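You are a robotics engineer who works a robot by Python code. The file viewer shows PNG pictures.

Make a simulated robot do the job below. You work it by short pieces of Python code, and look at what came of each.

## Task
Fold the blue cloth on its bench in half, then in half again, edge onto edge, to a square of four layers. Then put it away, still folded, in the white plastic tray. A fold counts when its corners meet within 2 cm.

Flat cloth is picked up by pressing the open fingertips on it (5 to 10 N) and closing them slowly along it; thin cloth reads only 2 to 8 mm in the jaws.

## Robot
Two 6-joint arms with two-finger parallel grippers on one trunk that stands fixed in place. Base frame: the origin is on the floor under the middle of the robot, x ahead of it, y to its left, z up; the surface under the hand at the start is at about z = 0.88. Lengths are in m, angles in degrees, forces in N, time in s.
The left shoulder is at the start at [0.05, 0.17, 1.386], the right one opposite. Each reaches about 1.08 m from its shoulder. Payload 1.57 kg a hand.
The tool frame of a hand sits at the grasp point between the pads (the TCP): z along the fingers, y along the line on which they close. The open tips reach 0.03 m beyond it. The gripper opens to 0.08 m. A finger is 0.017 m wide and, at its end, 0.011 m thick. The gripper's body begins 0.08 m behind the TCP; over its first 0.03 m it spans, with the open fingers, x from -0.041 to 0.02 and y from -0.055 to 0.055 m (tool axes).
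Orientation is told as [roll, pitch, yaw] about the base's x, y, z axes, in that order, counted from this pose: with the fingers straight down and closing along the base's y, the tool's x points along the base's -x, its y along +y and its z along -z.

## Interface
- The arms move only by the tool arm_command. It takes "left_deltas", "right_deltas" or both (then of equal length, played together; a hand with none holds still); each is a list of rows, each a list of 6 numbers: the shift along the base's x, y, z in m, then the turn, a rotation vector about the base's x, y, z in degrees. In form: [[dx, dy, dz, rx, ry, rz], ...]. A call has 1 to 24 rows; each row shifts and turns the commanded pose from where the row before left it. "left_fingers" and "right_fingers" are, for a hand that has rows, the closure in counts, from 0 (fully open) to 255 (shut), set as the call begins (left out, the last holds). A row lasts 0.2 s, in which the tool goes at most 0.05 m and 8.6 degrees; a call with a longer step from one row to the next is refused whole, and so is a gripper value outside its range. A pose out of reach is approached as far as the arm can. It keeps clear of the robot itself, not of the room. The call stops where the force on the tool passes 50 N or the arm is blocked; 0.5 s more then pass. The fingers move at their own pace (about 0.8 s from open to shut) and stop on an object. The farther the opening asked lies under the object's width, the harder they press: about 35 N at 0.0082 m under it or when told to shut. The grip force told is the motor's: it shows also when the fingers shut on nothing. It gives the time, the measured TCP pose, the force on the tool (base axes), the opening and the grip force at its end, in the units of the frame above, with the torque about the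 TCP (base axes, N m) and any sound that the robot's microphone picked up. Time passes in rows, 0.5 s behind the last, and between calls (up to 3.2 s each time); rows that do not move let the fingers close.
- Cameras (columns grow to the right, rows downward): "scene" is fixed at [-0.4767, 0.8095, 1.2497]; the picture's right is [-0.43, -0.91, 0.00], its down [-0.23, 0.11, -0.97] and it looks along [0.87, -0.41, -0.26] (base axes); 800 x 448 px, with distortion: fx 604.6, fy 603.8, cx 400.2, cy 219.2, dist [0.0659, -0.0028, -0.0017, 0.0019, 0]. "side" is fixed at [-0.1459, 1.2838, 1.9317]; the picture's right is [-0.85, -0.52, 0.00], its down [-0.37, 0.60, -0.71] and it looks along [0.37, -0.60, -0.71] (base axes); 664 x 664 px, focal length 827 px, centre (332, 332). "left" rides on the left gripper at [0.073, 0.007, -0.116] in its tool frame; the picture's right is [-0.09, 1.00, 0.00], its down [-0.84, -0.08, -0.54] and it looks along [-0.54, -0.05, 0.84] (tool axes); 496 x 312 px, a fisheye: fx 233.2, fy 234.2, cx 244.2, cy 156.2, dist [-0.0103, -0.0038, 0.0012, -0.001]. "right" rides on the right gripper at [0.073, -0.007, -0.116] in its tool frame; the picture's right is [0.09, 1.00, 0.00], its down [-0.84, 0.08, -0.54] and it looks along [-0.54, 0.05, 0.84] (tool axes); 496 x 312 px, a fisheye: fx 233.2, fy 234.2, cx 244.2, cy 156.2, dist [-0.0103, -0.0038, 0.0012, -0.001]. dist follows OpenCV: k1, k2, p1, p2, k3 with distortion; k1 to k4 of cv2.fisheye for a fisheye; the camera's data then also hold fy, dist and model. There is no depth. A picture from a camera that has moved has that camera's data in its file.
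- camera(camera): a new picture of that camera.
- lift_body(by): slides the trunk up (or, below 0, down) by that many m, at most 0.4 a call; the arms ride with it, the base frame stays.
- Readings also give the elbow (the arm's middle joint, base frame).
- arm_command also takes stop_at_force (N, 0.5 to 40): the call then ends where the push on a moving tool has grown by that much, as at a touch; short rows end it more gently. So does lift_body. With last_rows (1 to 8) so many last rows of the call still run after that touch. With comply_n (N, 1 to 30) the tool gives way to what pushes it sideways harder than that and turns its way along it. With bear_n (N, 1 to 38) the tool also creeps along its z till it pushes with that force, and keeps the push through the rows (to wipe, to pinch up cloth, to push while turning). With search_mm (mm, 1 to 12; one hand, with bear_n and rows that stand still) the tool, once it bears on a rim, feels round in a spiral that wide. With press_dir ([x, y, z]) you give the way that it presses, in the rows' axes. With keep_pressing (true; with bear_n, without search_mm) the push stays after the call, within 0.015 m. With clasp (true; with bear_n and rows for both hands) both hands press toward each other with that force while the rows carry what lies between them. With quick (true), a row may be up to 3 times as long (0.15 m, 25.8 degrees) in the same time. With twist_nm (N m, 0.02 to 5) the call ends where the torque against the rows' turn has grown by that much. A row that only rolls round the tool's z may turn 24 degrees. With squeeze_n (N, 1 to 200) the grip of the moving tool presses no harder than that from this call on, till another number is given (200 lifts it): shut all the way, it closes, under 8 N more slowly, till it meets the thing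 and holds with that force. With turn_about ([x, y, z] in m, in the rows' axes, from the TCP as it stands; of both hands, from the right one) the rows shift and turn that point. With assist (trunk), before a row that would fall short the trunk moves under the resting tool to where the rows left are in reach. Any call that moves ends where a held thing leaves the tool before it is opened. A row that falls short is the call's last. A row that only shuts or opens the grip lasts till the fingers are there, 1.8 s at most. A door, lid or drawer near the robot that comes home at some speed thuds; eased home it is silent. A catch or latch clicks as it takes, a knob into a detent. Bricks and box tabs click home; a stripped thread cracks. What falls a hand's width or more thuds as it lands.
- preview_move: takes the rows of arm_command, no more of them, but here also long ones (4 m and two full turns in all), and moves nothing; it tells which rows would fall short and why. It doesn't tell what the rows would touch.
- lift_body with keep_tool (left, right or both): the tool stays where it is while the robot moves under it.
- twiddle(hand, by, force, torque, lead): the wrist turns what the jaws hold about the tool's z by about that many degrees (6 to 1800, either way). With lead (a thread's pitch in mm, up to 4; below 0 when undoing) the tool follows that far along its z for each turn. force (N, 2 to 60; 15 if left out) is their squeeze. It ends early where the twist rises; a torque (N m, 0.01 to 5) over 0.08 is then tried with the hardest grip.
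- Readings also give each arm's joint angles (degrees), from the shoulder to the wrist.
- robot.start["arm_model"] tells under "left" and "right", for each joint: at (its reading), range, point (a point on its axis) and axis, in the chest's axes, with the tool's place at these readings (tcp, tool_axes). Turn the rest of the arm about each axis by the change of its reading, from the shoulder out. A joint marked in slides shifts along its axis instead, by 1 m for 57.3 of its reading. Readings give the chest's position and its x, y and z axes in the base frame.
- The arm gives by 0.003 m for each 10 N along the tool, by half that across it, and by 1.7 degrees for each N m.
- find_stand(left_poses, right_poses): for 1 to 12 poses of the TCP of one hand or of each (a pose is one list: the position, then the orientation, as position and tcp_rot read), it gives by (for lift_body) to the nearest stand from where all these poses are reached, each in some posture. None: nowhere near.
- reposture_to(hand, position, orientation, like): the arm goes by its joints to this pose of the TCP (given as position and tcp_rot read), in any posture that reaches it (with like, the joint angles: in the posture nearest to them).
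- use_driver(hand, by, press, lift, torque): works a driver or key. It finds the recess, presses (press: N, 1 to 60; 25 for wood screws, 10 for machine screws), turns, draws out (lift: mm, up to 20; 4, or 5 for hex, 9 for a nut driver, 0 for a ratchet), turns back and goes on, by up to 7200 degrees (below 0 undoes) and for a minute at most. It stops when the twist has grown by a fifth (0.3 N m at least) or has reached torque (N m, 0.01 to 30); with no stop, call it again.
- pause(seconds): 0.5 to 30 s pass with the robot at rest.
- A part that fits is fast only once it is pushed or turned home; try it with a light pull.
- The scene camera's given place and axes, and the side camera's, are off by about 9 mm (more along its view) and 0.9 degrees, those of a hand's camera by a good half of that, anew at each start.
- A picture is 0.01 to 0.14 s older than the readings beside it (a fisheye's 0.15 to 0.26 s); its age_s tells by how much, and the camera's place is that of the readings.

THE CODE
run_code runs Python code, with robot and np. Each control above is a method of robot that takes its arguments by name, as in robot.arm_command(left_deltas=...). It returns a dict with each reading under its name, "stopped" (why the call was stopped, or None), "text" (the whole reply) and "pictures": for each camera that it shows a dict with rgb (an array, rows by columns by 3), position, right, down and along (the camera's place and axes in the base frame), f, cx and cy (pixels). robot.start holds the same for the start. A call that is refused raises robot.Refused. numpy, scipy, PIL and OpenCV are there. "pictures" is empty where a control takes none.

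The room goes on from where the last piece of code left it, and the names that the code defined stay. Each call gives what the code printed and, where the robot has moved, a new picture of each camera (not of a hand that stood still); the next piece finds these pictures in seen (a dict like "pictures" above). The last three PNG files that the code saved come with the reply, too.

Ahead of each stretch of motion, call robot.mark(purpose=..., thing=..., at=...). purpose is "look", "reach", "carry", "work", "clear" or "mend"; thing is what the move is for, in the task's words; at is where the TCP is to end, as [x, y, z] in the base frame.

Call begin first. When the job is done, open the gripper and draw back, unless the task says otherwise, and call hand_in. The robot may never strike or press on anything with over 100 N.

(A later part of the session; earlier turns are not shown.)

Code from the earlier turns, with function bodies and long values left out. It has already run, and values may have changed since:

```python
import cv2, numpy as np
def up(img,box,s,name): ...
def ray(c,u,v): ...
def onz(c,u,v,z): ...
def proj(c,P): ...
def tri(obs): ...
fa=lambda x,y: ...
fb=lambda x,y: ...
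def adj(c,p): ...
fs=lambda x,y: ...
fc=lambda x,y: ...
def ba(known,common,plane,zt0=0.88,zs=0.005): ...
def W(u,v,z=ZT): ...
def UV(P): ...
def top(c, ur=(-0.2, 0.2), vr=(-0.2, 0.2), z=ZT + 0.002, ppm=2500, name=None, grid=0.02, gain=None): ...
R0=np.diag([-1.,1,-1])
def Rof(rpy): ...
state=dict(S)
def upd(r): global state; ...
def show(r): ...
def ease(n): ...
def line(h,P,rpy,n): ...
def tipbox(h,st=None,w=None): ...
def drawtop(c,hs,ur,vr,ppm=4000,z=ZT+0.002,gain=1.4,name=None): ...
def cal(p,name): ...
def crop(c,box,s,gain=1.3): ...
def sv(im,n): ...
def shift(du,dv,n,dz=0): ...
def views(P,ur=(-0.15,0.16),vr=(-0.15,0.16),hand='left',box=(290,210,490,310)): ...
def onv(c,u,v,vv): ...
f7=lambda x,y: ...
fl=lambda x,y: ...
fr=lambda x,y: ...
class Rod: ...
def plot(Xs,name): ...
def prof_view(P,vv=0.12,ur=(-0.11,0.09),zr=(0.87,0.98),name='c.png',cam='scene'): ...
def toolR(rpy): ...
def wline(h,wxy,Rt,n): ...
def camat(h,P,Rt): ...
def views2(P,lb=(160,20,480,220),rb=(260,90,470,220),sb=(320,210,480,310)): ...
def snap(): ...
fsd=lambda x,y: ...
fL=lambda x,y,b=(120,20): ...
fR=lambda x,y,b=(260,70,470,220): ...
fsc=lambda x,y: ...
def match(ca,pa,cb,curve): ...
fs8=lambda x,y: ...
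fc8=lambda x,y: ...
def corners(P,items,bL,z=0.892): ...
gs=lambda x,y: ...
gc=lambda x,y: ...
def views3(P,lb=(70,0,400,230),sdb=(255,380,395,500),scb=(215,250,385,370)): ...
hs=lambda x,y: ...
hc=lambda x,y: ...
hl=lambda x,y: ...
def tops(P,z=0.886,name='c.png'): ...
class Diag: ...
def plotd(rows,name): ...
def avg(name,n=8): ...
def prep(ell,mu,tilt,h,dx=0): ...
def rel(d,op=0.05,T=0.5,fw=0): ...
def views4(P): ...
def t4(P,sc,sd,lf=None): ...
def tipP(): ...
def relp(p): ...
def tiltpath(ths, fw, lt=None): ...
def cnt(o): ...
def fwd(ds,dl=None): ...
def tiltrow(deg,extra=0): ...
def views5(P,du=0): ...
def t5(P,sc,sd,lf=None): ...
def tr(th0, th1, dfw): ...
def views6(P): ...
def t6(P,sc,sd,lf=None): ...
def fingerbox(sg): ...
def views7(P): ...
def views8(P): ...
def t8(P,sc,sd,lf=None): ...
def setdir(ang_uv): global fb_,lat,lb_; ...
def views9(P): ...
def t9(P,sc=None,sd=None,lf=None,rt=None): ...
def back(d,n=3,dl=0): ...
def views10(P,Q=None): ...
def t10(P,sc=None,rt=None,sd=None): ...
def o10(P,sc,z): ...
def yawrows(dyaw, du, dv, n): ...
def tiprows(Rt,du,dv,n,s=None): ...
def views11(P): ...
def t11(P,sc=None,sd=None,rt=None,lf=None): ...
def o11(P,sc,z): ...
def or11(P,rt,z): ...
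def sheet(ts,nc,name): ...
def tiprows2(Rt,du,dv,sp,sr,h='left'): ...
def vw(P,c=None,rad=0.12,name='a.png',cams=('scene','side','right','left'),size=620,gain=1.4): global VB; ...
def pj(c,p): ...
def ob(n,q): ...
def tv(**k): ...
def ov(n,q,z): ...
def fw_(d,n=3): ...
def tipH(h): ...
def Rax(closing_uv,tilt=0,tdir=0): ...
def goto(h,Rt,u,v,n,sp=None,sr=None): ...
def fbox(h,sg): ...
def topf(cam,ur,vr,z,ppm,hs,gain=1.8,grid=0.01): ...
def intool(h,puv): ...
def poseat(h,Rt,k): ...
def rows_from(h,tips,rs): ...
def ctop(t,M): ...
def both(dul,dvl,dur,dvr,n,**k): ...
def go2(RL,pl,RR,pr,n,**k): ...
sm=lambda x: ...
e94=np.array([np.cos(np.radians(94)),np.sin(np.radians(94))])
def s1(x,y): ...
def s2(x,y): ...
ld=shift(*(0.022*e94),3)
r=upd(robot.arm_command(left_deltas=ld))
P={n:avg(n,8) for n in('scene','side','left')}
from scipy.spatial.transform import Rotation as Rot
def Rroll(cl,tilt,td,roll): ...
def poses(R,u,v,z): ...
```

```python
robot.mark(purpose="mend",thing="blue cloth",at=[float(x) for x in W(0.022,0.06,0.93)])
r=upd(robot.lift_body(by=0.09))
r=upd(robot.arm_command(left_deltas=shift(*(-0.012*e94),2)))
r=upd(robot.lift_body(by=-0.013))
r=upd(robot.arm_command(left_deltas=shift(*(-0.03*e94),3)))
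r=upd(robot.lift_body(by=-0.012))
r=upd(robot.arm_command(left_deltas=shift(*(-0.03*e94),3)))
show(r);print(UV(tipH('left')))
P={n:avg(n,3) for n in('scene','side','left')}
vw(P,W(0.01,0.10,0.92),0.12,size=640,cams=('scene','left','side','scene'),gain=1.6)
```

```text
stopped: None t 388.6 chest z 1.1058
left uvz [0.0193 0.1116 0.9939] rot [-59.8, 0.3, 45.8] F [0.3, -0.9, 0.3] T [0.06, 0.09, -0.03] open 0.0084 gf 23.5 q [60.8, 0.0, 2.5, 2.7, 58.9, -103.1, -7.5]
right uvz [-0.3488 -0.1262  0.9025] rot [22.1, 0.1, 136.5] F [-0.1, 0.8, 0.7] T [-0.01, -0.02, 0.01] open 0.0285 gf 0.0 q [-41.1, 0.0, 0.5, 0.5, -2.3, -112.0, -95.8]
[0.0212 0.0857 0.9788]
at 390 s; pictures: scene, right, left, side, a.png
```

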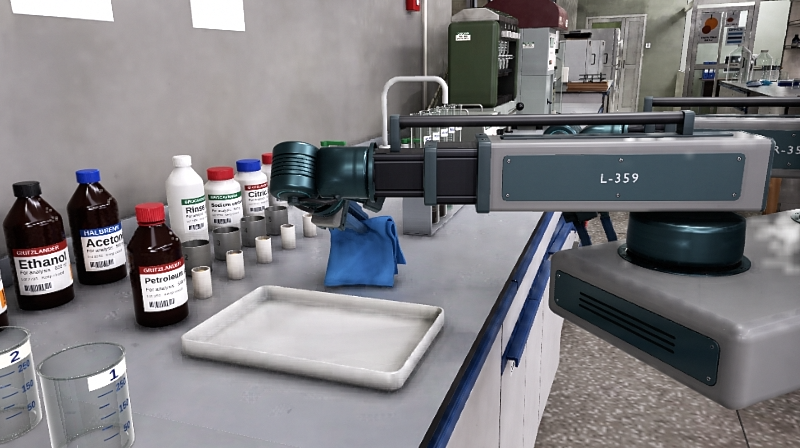

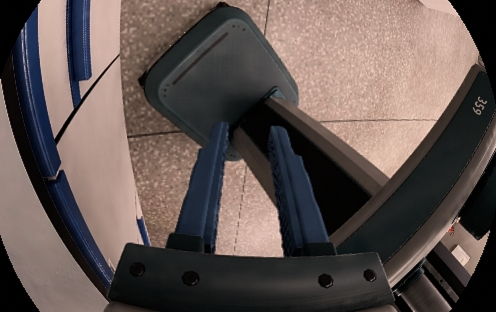

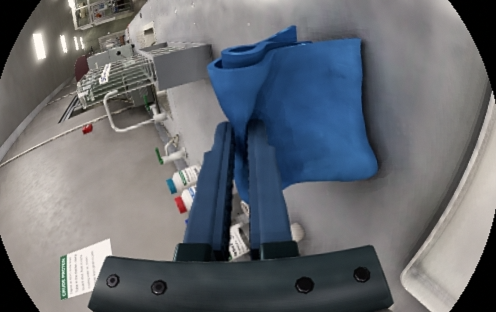

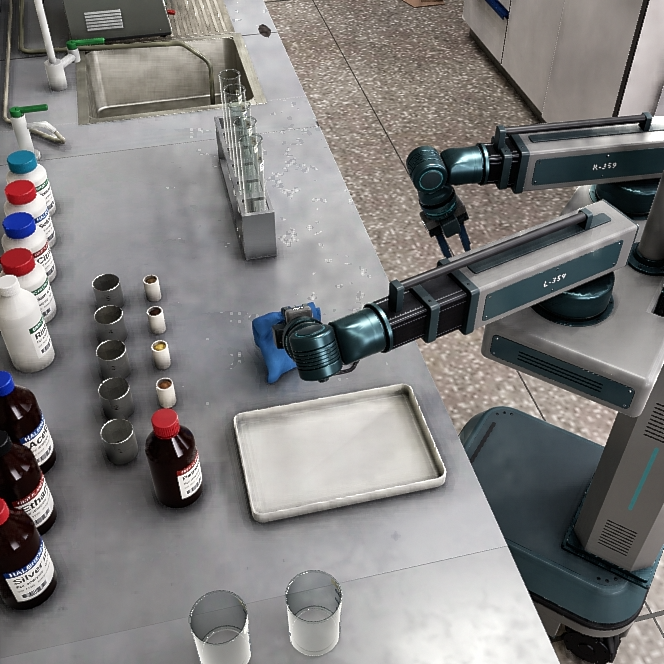

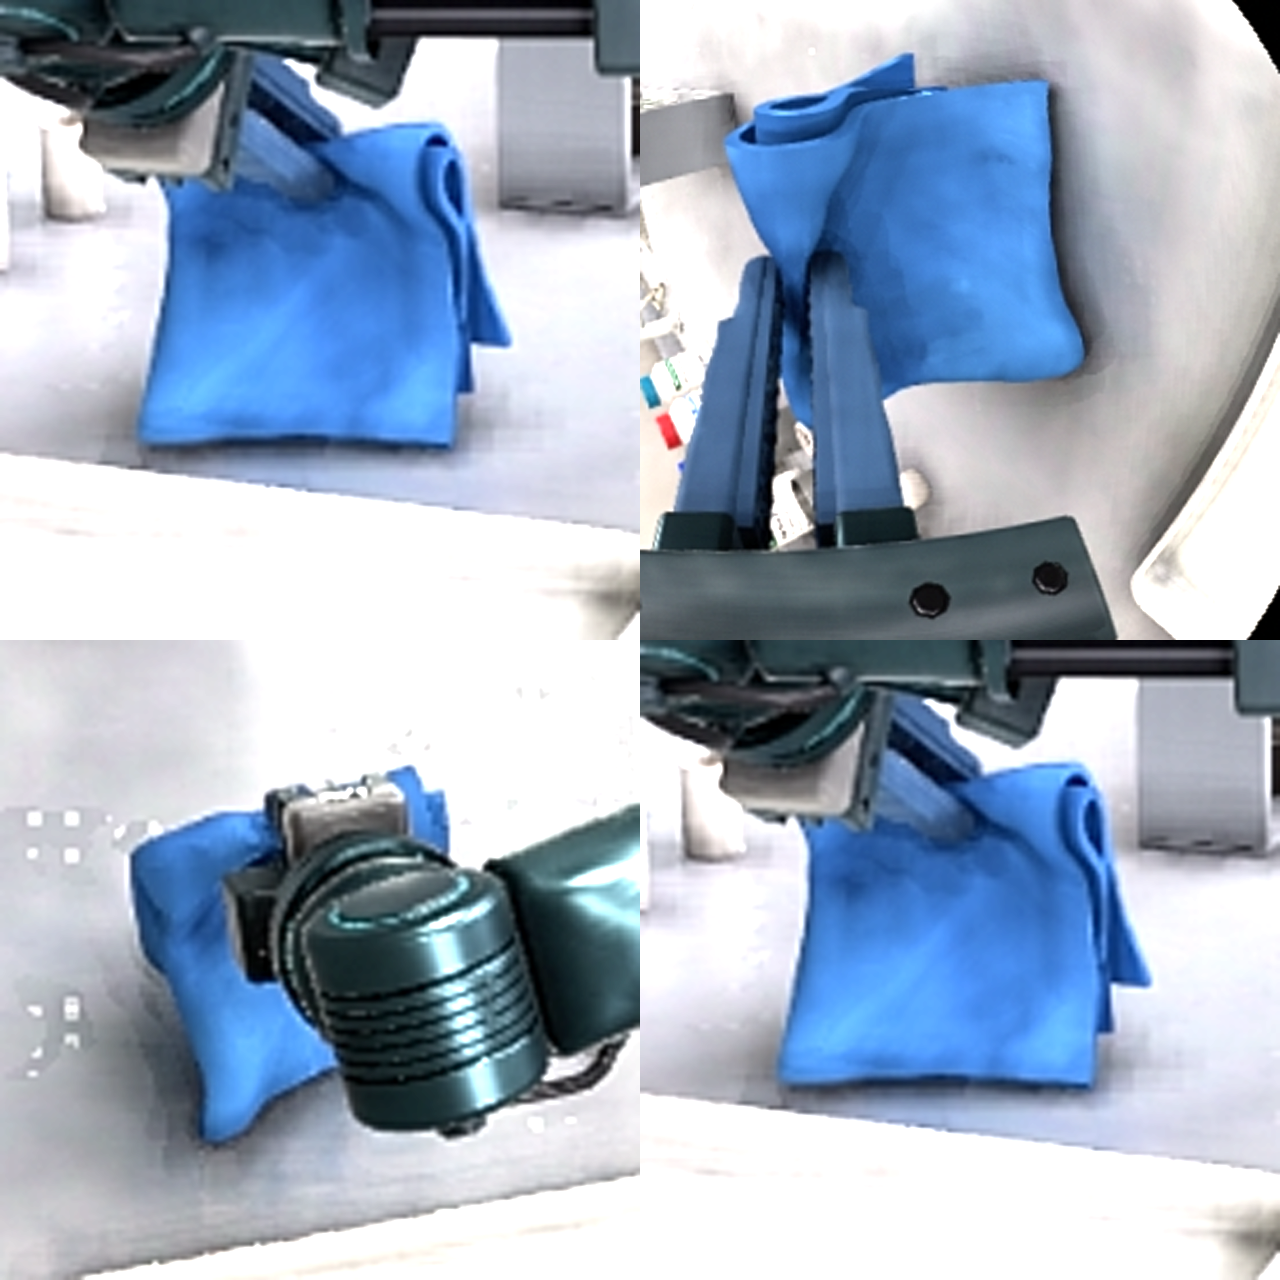

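```python
r=upd(robot.lift_body(by=0.084))
n=10;t=np.linspace(0,1,n+1)
t0=UV(tipH('left'))
ld,T=goto('left',Rax(94,35,274),*(t0[:2]-0.06*e94),n,sp=sm((t-0.35)/0.65),sr=1-(1-t)**2*(1+0.6*t))
print(np.round(T,3))
pv=robot.preview_move(left_deltas=ld)['text'];assert 'every row' in pv,pv
r=upd(robot.arm_command(left_deltas=ld))
show(r);print(UV(tipH('left')))
P={n:avg(n,3) for n in('scene','side','left')}
vw(P,W(0.02,0.03,0.92),0.12,size=640,cams=('scene','left','side','left'),gain=1.6)
```

```text
[[0.02  0.086 1.064]
 [0.02  0.086 1.051]
 [0.02  0.086 1.038]
 [0.02  0.086 1.026]
 [0.02  0.085 1.016]
 [0.02  0.078 1.007]
 [0.021 0.067 0.999]
 [0.022 0.053 0.993]
 [0.023 0.04  0.988]
 [0.024 0.03  0.986]
 [0.024 0.027 0.985]]
stopped: None t 394.0 chest z 1.1902
left uvz [0.0243 0.0427 1.009 ] rot [-35.2, 0.0, 45.2] F [-0.3, 0.0, -0.5] T [-0.05, 0.01, -0.01] open 0.0083 gf 22.5 q [45.2, 0.0, 2.1, 2.2, 35.3, -89.8, -0.1]
right uvz [-0.3489 -0.1258  0.988 ] rot [22.1, 0.1, 136.5] F [-0.3, -0.3, 0.6] T [0.0, -0.03, 0.02] open 0.0285 gf 0.0 q [-41.1, 0.0, 0.5, 0.5, -2.3, -112.0, -95.8]
[0.0255 0.0254 0.9845]
at 394 s; pictures: scene, right, left, side, a.png
```

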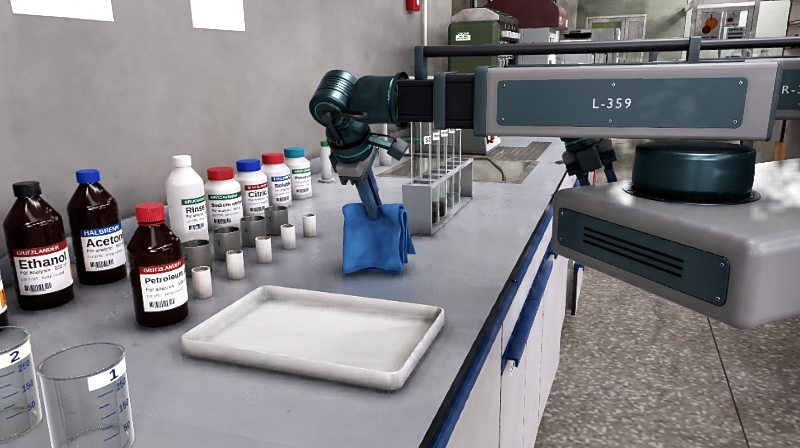

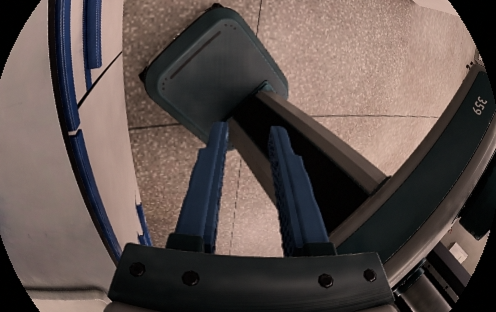

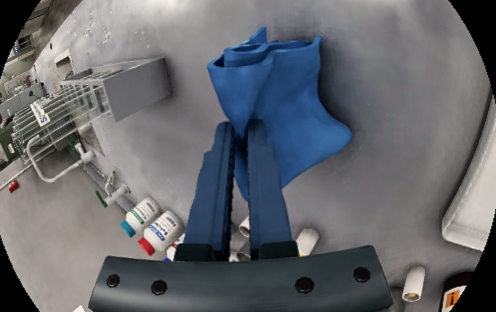

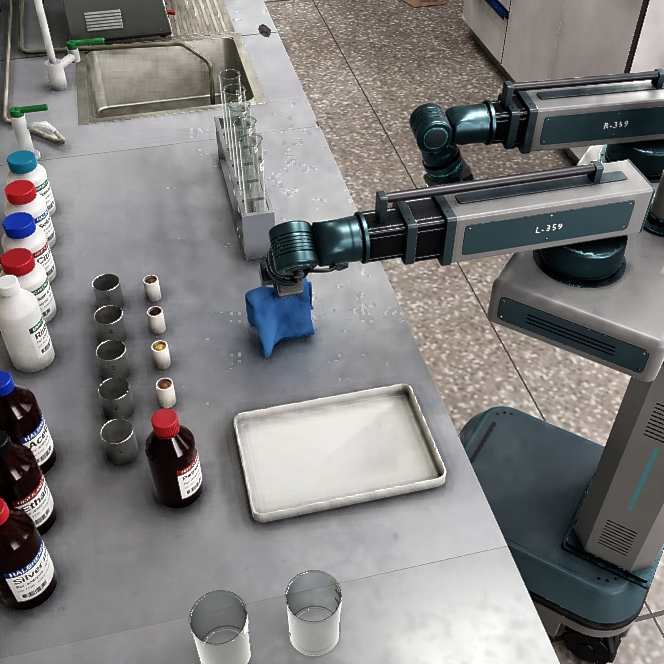

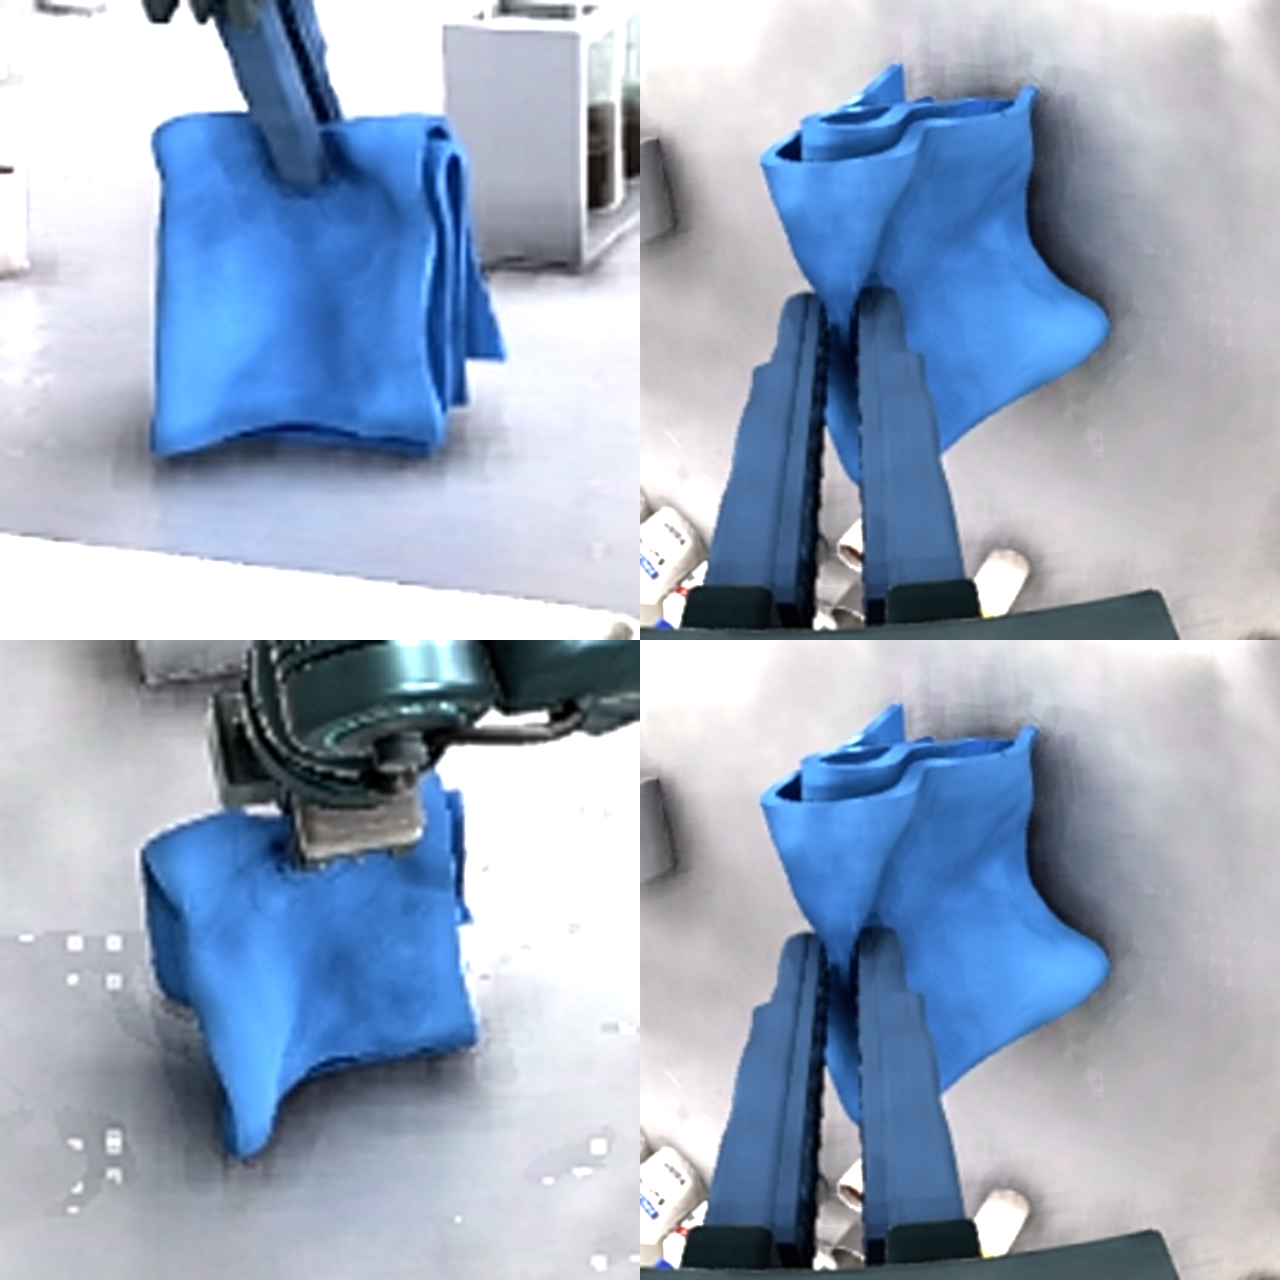

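```python
print('up out',tv(scene=(505,358),left=(898,704)))
print('up in',tv(scene=(466,404),left=(930,739)))
print('low out',tv(scene=(440,445),left=(1035,727),side=(475,1040)))
print('low m',tv(scene=(158,455),left=(1108,968),side=(243,1158)))
print('up m',ov('side',(160,997),0.89),ov('side',(160,997),0.90))
```

```text
up out (array([-0.0403, -0.0049,  0.9046]), [0.0017, 0.0017])
up in (array([-0.0249, -0.0017,  0.8852]), [0.001, 0.001])
low out (array([-0.0343,  0.0439,  0.8854]), [0.0014, 0.0014, 0.0001])
low m (array([0.059 , 0.0861, 0.8824]), [0.0012, 0.001, 0.0012])
up m [0.0796 0.0058 0.89  ] [0.0801 0.0164 0.9   ]
at 394 s; pictures: none, as the robot has not moved
```

```python
r=upd(robot.lift_body(by=-0.016))
show(r);print(UV(tipH('left')))
P={n:avg(n,3) for n in('scene','side','left')}
vw(P,W(0.02,0.03,0.92),0.11,size=640,cams=('scene','left','side','right' ) if False else ('scene','left'),gain=1.6)
sv(crop(P['side'],(230,270,340,380),6,1.4),'b.png')
```

```text
stopped: None t 395.0 chest z 1.1748
left uvz [0.023  0.043  0.9937] rot [-35.4, -0.1, 45.2] F [0.5, 0.3, -0.4] T [-0.06, -0.08, -0.02] open 0.0083 gf 22.8 q [45.2, 0.0, 2.0, 2.2, 35.4, -89.8, -0.1]
right uvz [-0.3504 -0.1266  0.97  ] rot [22.1, 0.1, 136.5] F [-0.2, -0.3, 0.1] T [-0.01, -0.01, 0.01] open 0.0285 gf 0.0 q [-41.1, 0.0, 0.5, 0.5, -2.3, -111.9, -95.9]
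[0.0242 0.0257 0.9692]
at 396 s; pictures: scene, right, left, side, a.png, b.png
```

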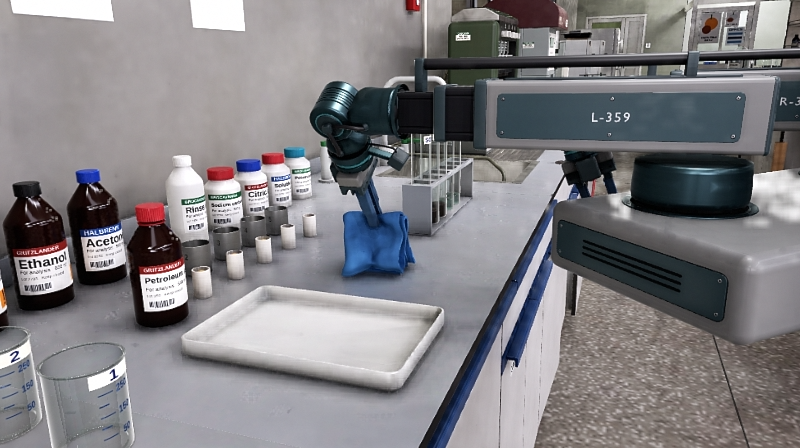

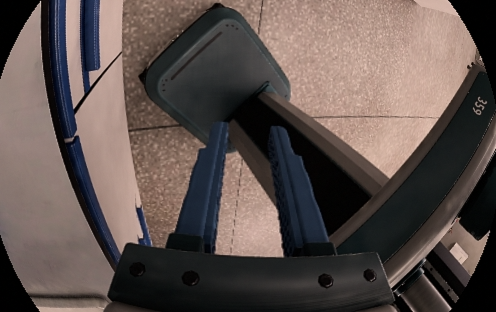

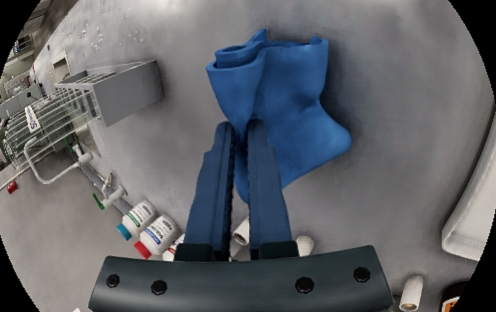

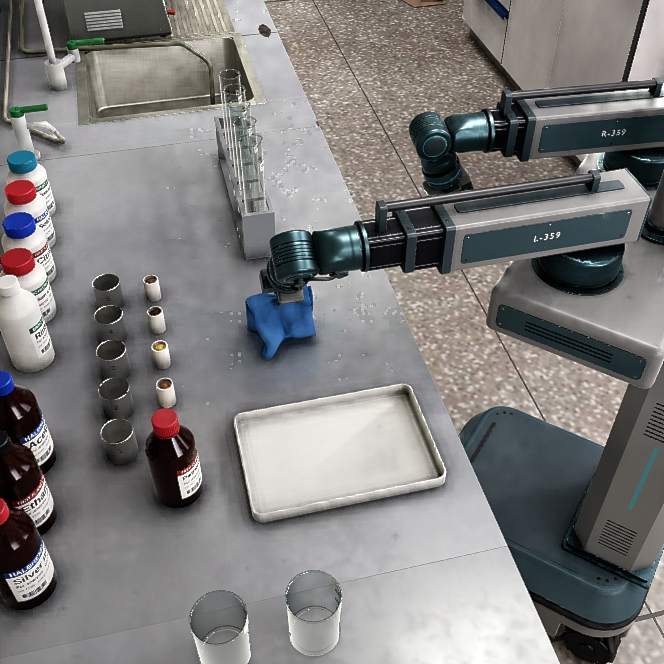

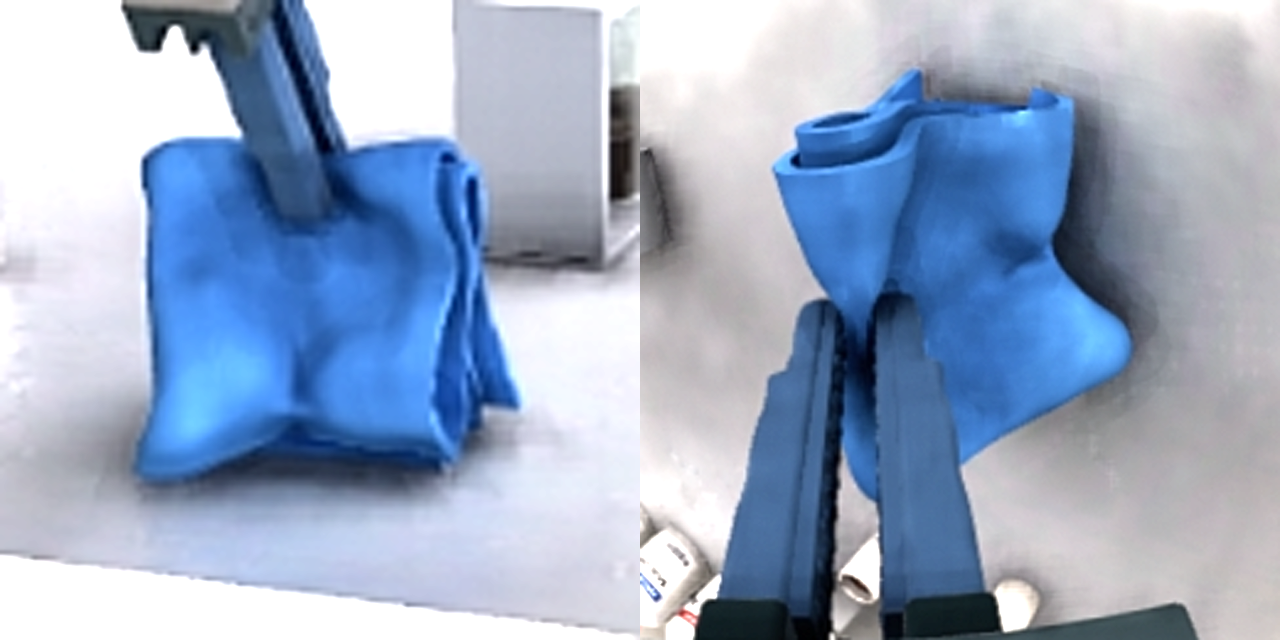

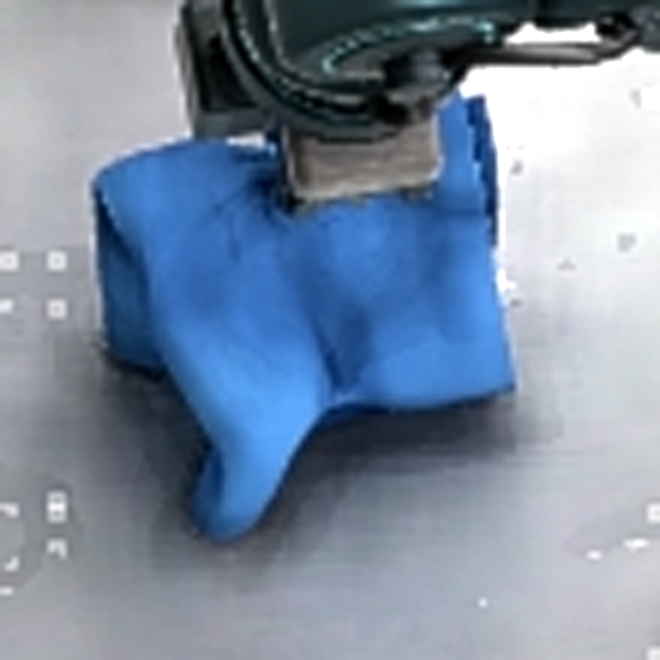

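```python
print('up out',tv(scene=(520,405),left=(918,70)))
print('low out',tv(scene=(447,470),left=(1035,92)))
P={n:avg(n,10) for n in('scene','side','left')}
sv(np.hstack([crop(P['scene'],(370,200,430,290),9,1.7),crop(P['left'],(200,15,340,105),9,2.0)]),'b.png')
```

```text
up out (array([-0.0388, -0.0049,  0.8881]), [0.0005, 0.0005])
low out (array([-0.0317,  0.0391,  0.8782]), [0.0019, 0.0019])
at 396 s; pictures: b.png
```

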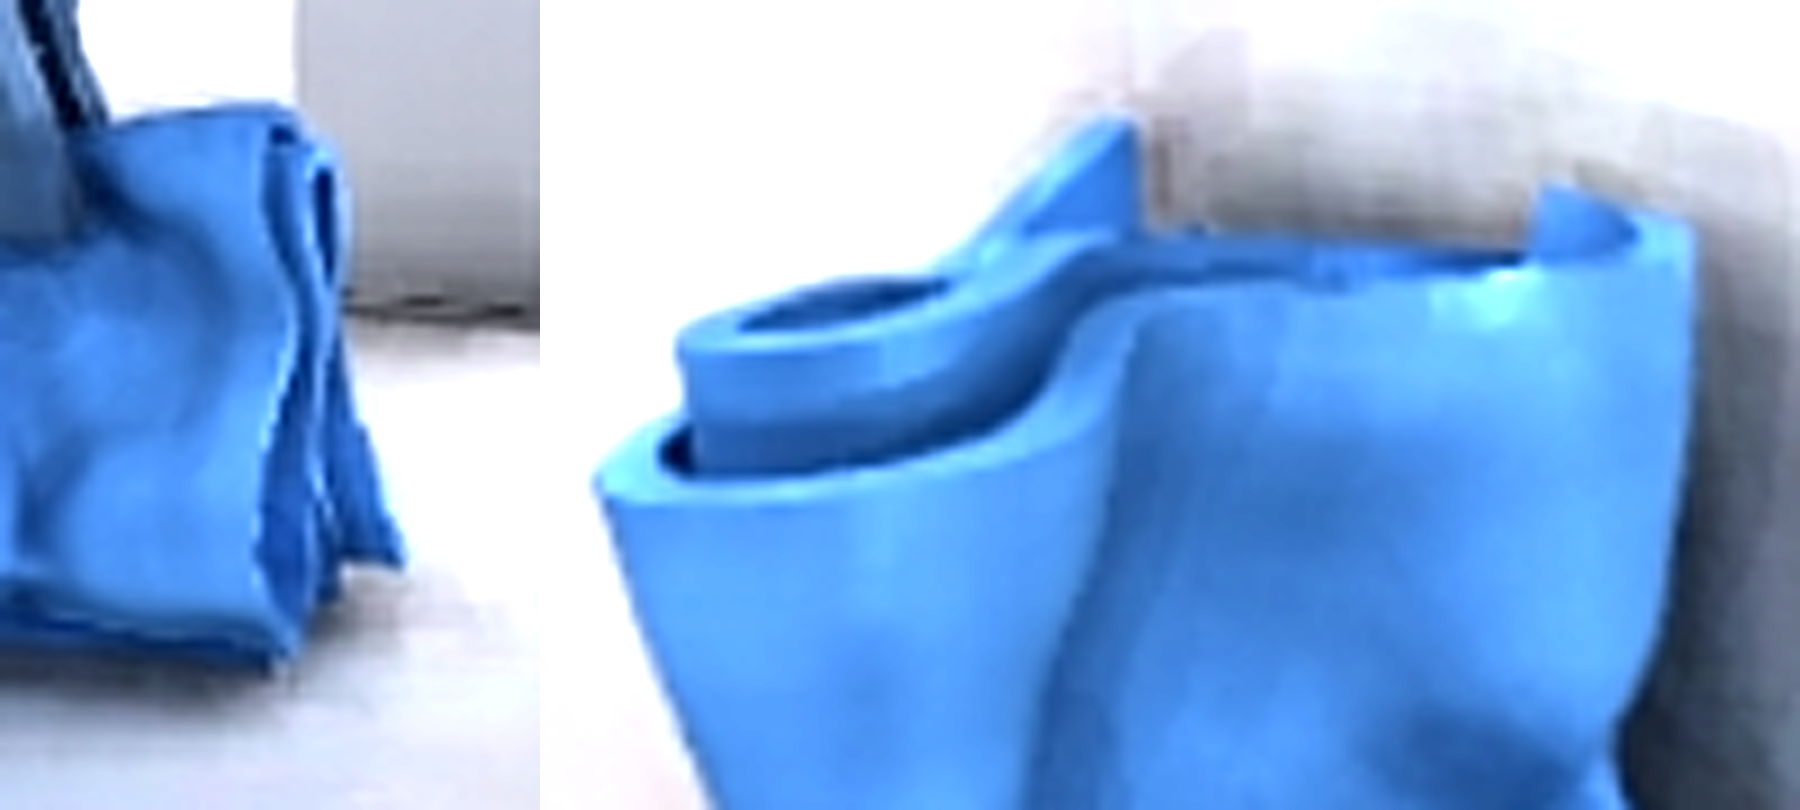

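```python
e4=np.array([np.cos(np.radians(4)),np.sin(np.radians(4))])
r=upd(robot.lift_body(by=0.068))
ld,T=goto('left',Rax(94),-0.035,0.04,8)
pv=robot.preview_move(left_deltas=ld)['text'];assert 'every row' in pv,pv
r=upd(robot.arm_command(left_deltas=ld))
print(UV(tipH('left')))
P={n:avg(n,3) for n in('scene','side','left')}
vw(P,W(-0.035,0.04,0.93),0.11,size=640,cams=('scene','left','side','right') if False else ('scene','left'),gain=1.6)
```

```text
[-0.0338  0.0404  0.9918]
at 400 s; pictures: scene, right, left, side, a.png
```

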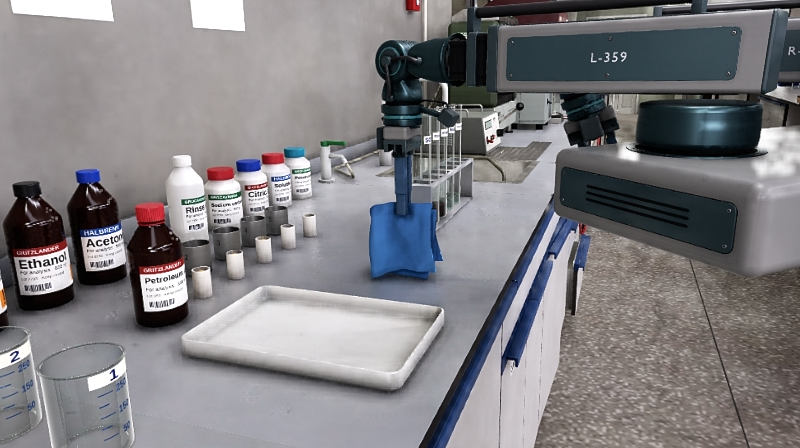

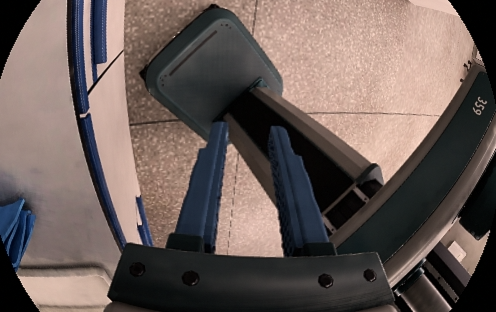

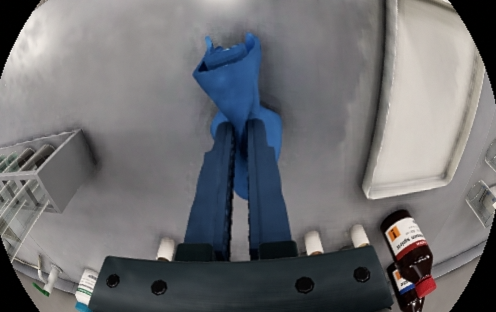

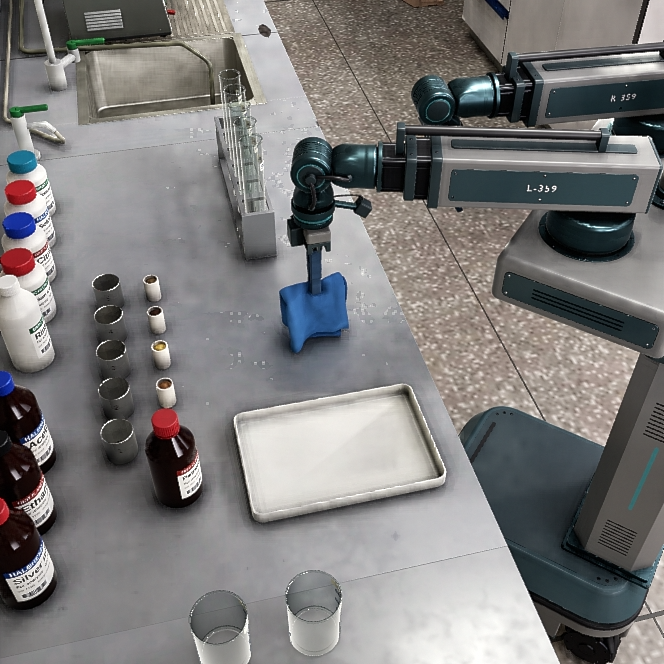

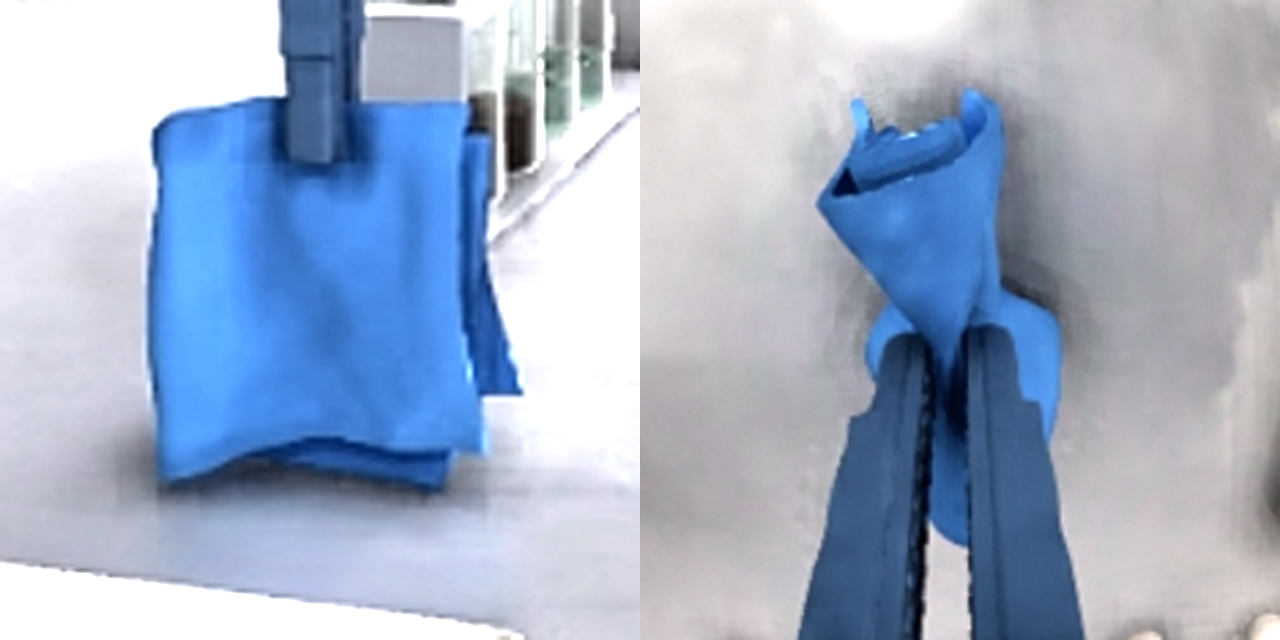

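```python
for dz in (0.007,0.008):
    r=upd(robot.lift_body(by=-dz))
    r=upd(robot.arm_command(left_deltas=shift(*(0.035*e4),3)))
print(UV(tipH('left')))
P={n:avg(n,3) for n in('scene','side','left')}
vw(P,W(0.03,0.045,0.93),0.11,size=640,cams=('scene','left'),gain=1.6)
sv(crop(P['side'],(230,270,340,380),6,1.4),'b.png')
```

```text
[0.0349 0.0449 0.9764]
at 404 s; pictures: scene, right, left, side, a.png, b.png
```

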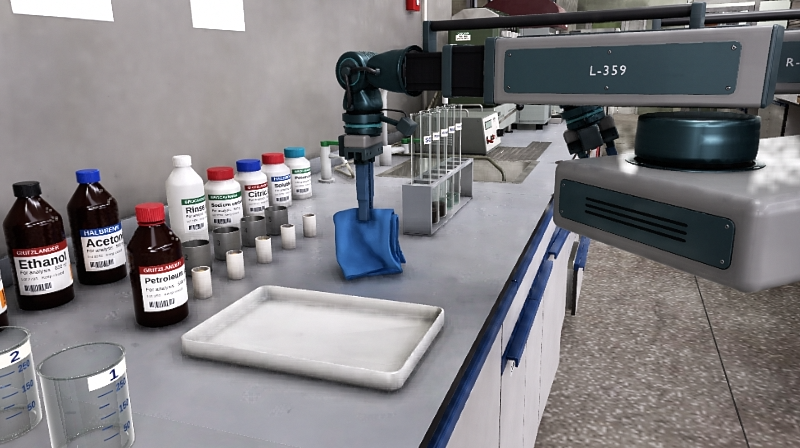

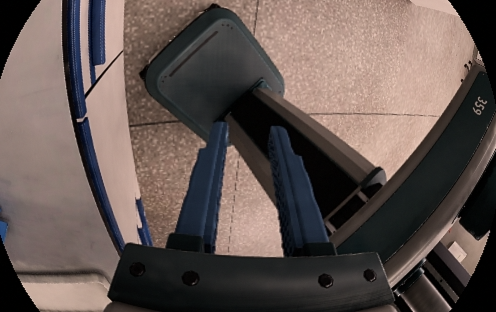

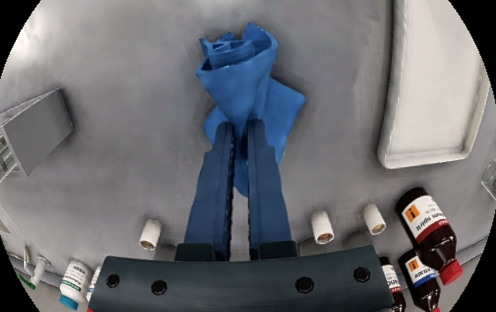

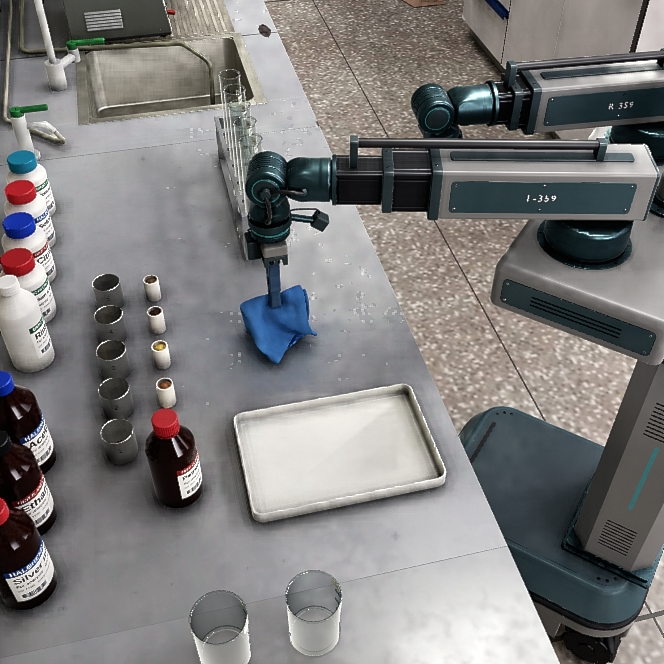

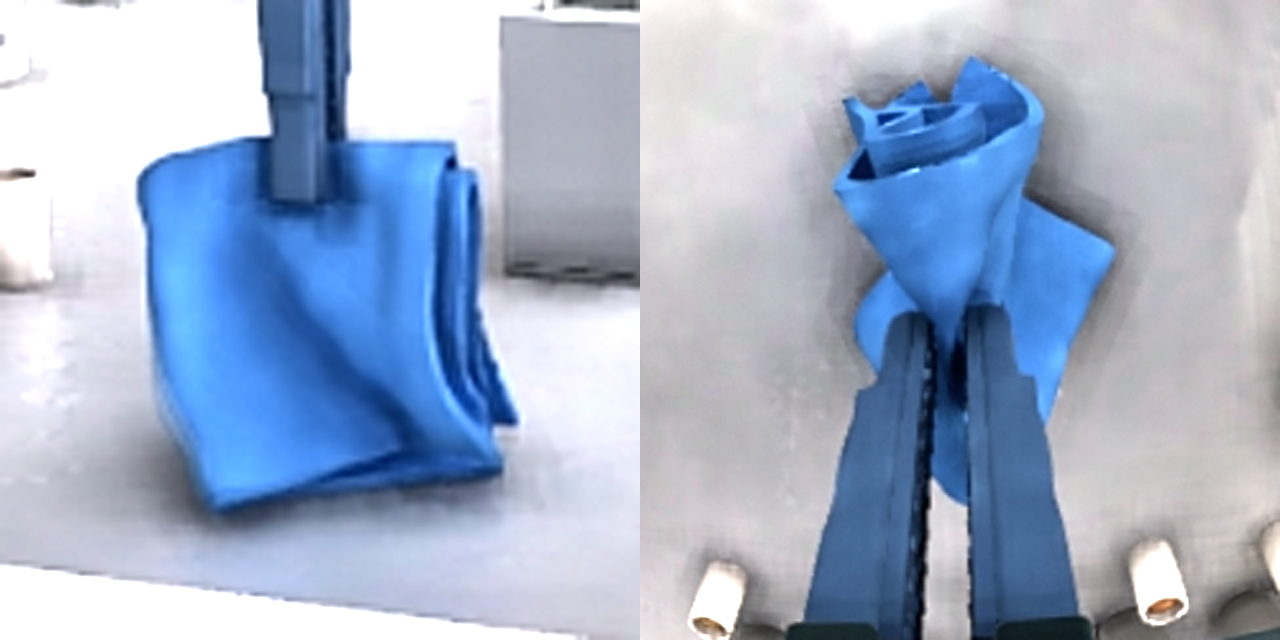

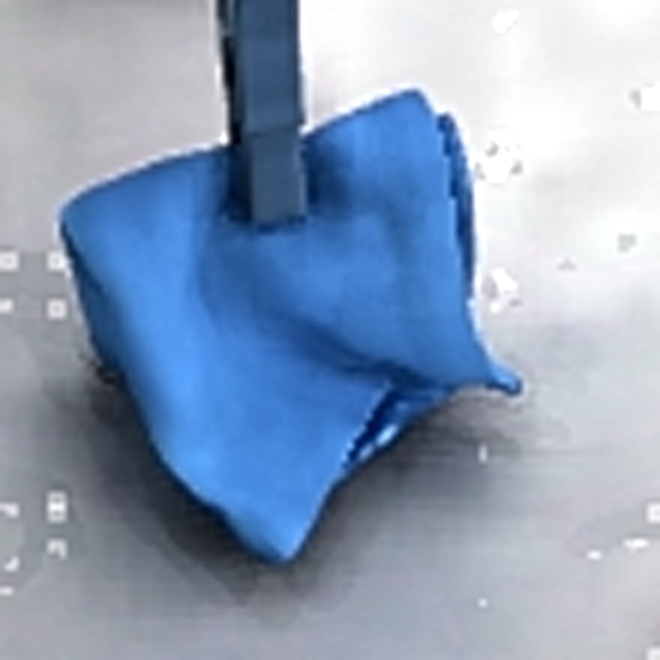

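```python
def R2h(cl,alpha,adir,beta,bdir):
    """closing cl; lean alpha in the fold's plane (toward adir), then beta about the fold line (toward bdir)"""
    a=np.radians(bdir+41.4);ax=np.cross([np.cos(a),np.sin(a),0],[0,0,1.])
    return Rot.from_rotvec(ax*np.radians(beta))*Rax(cl,alpha,adir)
def chain(h,ways,n=4):
    p=np.array(state[h+'_position']);r=Rof(state[h+'_tcp_rot']);z=(r.as_matrix()@R0)[:,2];wz=(p-0.22*z)[2];tp=UV(p+0.03*z)[:2];rows=[]
    for R,q in ways:
        rv=(R*r.inv()).as_rotvec()
        for k in range(1,n+1):
            rk=Rot.from_rotvec(rv*k/n)*r;z=(rk.as_matrix()@R0)[:,2];t=tp+(np.array(q)-tp)*k/n
            pk=W(*t,wz+0.25*z[2])-0.03*z;rows.append([float(x) for x in [*(pk-p),*np.degrees(rv/n)]]);p=pk
        r=R;tp=np.array(q)
    return rows
for al in(8,12,16):
  for u0 in(-0.07,-0.04):
    RLt=R2h(4,al,274,22,184);RRt=R2h(184,al,94,22,184)
    vc=0.314
    wl=[(RLt,(0.0,0.16)),(RLt,(0.0,0.16)),(RLt,(0.06,vc+0.035+0.005)),(RLt,(u0,vc+0.035-0.002))]
    wr=[(Rof(state['right_tcp_rot']),(-0.3,-0.1)),(RRt,(0.005,0.09)),(RRt,(0.065,vc-0.035+0.005)),(RRt,(u0+0.005,vc-0.035-0.002))]
    try: print(al,u0,robot.preview_move(left_deltas=chain('left',wl),right_deltas=chain('right',wr))['text'])
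    except Exception as e: print(al,u0,'ERR',e)
```

```text
8 -0.07 right hand would fall short: row 6, 11, 12, 13 (row 6: the arm can't take that pose from this posture; short by 0.012 m and 0.0 degrees; no clear posture reaches the last pose from here; with assist the robot looks for a place from which the rows are in reach)
8 -0.04 right hand would fall short: row 6, 11, 12, 13, 14 (row 6: the arm can't take that pose from this posture; short by 0.012 m and 0.0 degrees; no clear posture reaches the last pose from here; with assist the robot looks for a place from which the rows are in reach)
12 -0.07 right hand would fall short: row 6, 11, 12, 13 (row 6: the arm can't take that pose from this posture; short by 0.011 m and 0.0 degrees; no clear posture reaches the last pose from here; with assist the robot looks for a place from which the rows are in reach)
12 -0.04 right hand would fall short: row 6, 11, 12, 13 (row 6: the arm can't take that pose from this posture; short by 0.011 m and 0.0 degrees; no clear posture reaches the last pose from here; with assist the robot looks for a place from which the rows are in reach)
16 -0.07 left hand would fall short: row 14, 15, 16 (row 14: joint 5 at its end (1 is at the shoulder); short by 0.023 m and 1.0 degrees; no clear posture reaches the last pose from here; with assist the robot looks for a place from which the rows are in reach)
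right hand would fall short: row 11, 12, 13 (row 11: joint 2, 3 at its end (1 is at the shoulder); short by 0.01 m and 0.0 degrees; no clear posture reaches the last pose from here; with assist the robot looks for a place from which the rows are in reach)
16 -0.04 left hand would fall short: row 14, 16 (row 14: joint 5 at its end (1 is at the shoulder); short by 0.018 m and 1.0 degrees; no clear posture reaches the last pose from here; with assist the robot looks for a place from which the rows are in reach)
right hand would fall short: row 11, 12, 13 (row 11: joint 2, 3 at its end (1 is at the shoulder); short by 0.01 m and 0.0 degrees; no clear posture reaches the last pose from here; with assist the robot looks for a place from which the rows are in reach)
at 404 s; pictures: scene, side
```

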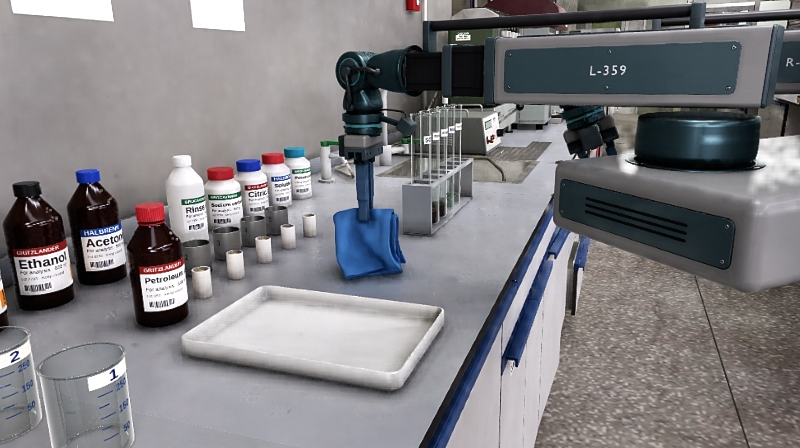

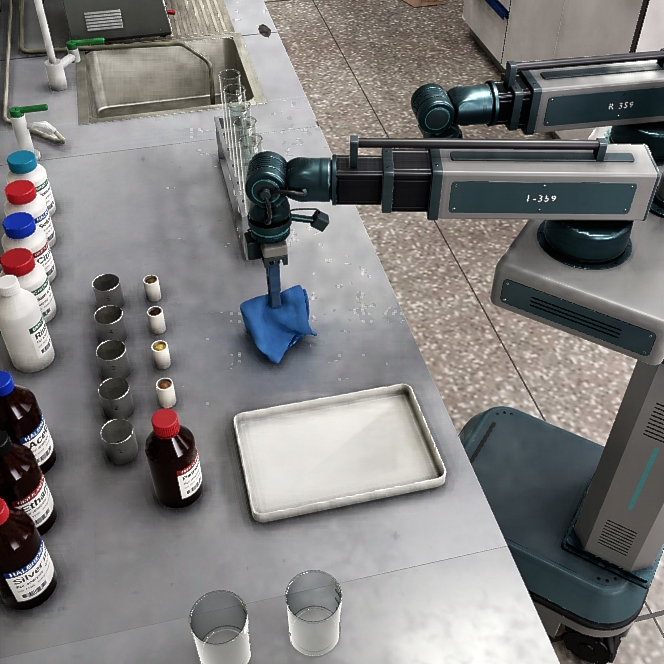

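```python
robot.mark(purpose="mend",thing="blue cloth",at=[float(x) for x in W(-0.14,0.04,0.93)])
r=upd(robot.lift_body(by=0.02))
RA=Rax(2,23,182)
ld,T=goto('left',RA,0.0,0.045,15)
pv=robot.preview_move(left_deltas=ld+shift(-0.16,-0.005,4))['text'];print(pv,T[-1]);assert 'every row' in pv
r=upd(robot.arm_command(left_deltas=ld))
e2=np.array([np.cos(np.radians(2)),np.sin(np.radians(2))])
zt=UV(tipH('left'))[2]
r=upd(robot.lift_body(by=round(0.985-zt,4)))
r=upd(robot.arm_command(left_deltas=shift(*(-0.03*e2),3)))
r=upd(robot.lift_body(by=-0.012))
r=upd(robot.arm_command(left_deltas=shift(*(-0.03*e2),3)))
print(UV(tipH('left')))
P={n:avg(n,3) for n in('scene','side','left')}
vw(P,W(-0.04,0.045,0.92),0.11,size=640,cams=('scene','left','side','side'),gain=1.6)
```

```text
every row is in reach [0.     0.045  1.0152]
[-0.0624  0.0453  0.9741]
at 413 s; pictures: scene, right, left, side, a.png
```

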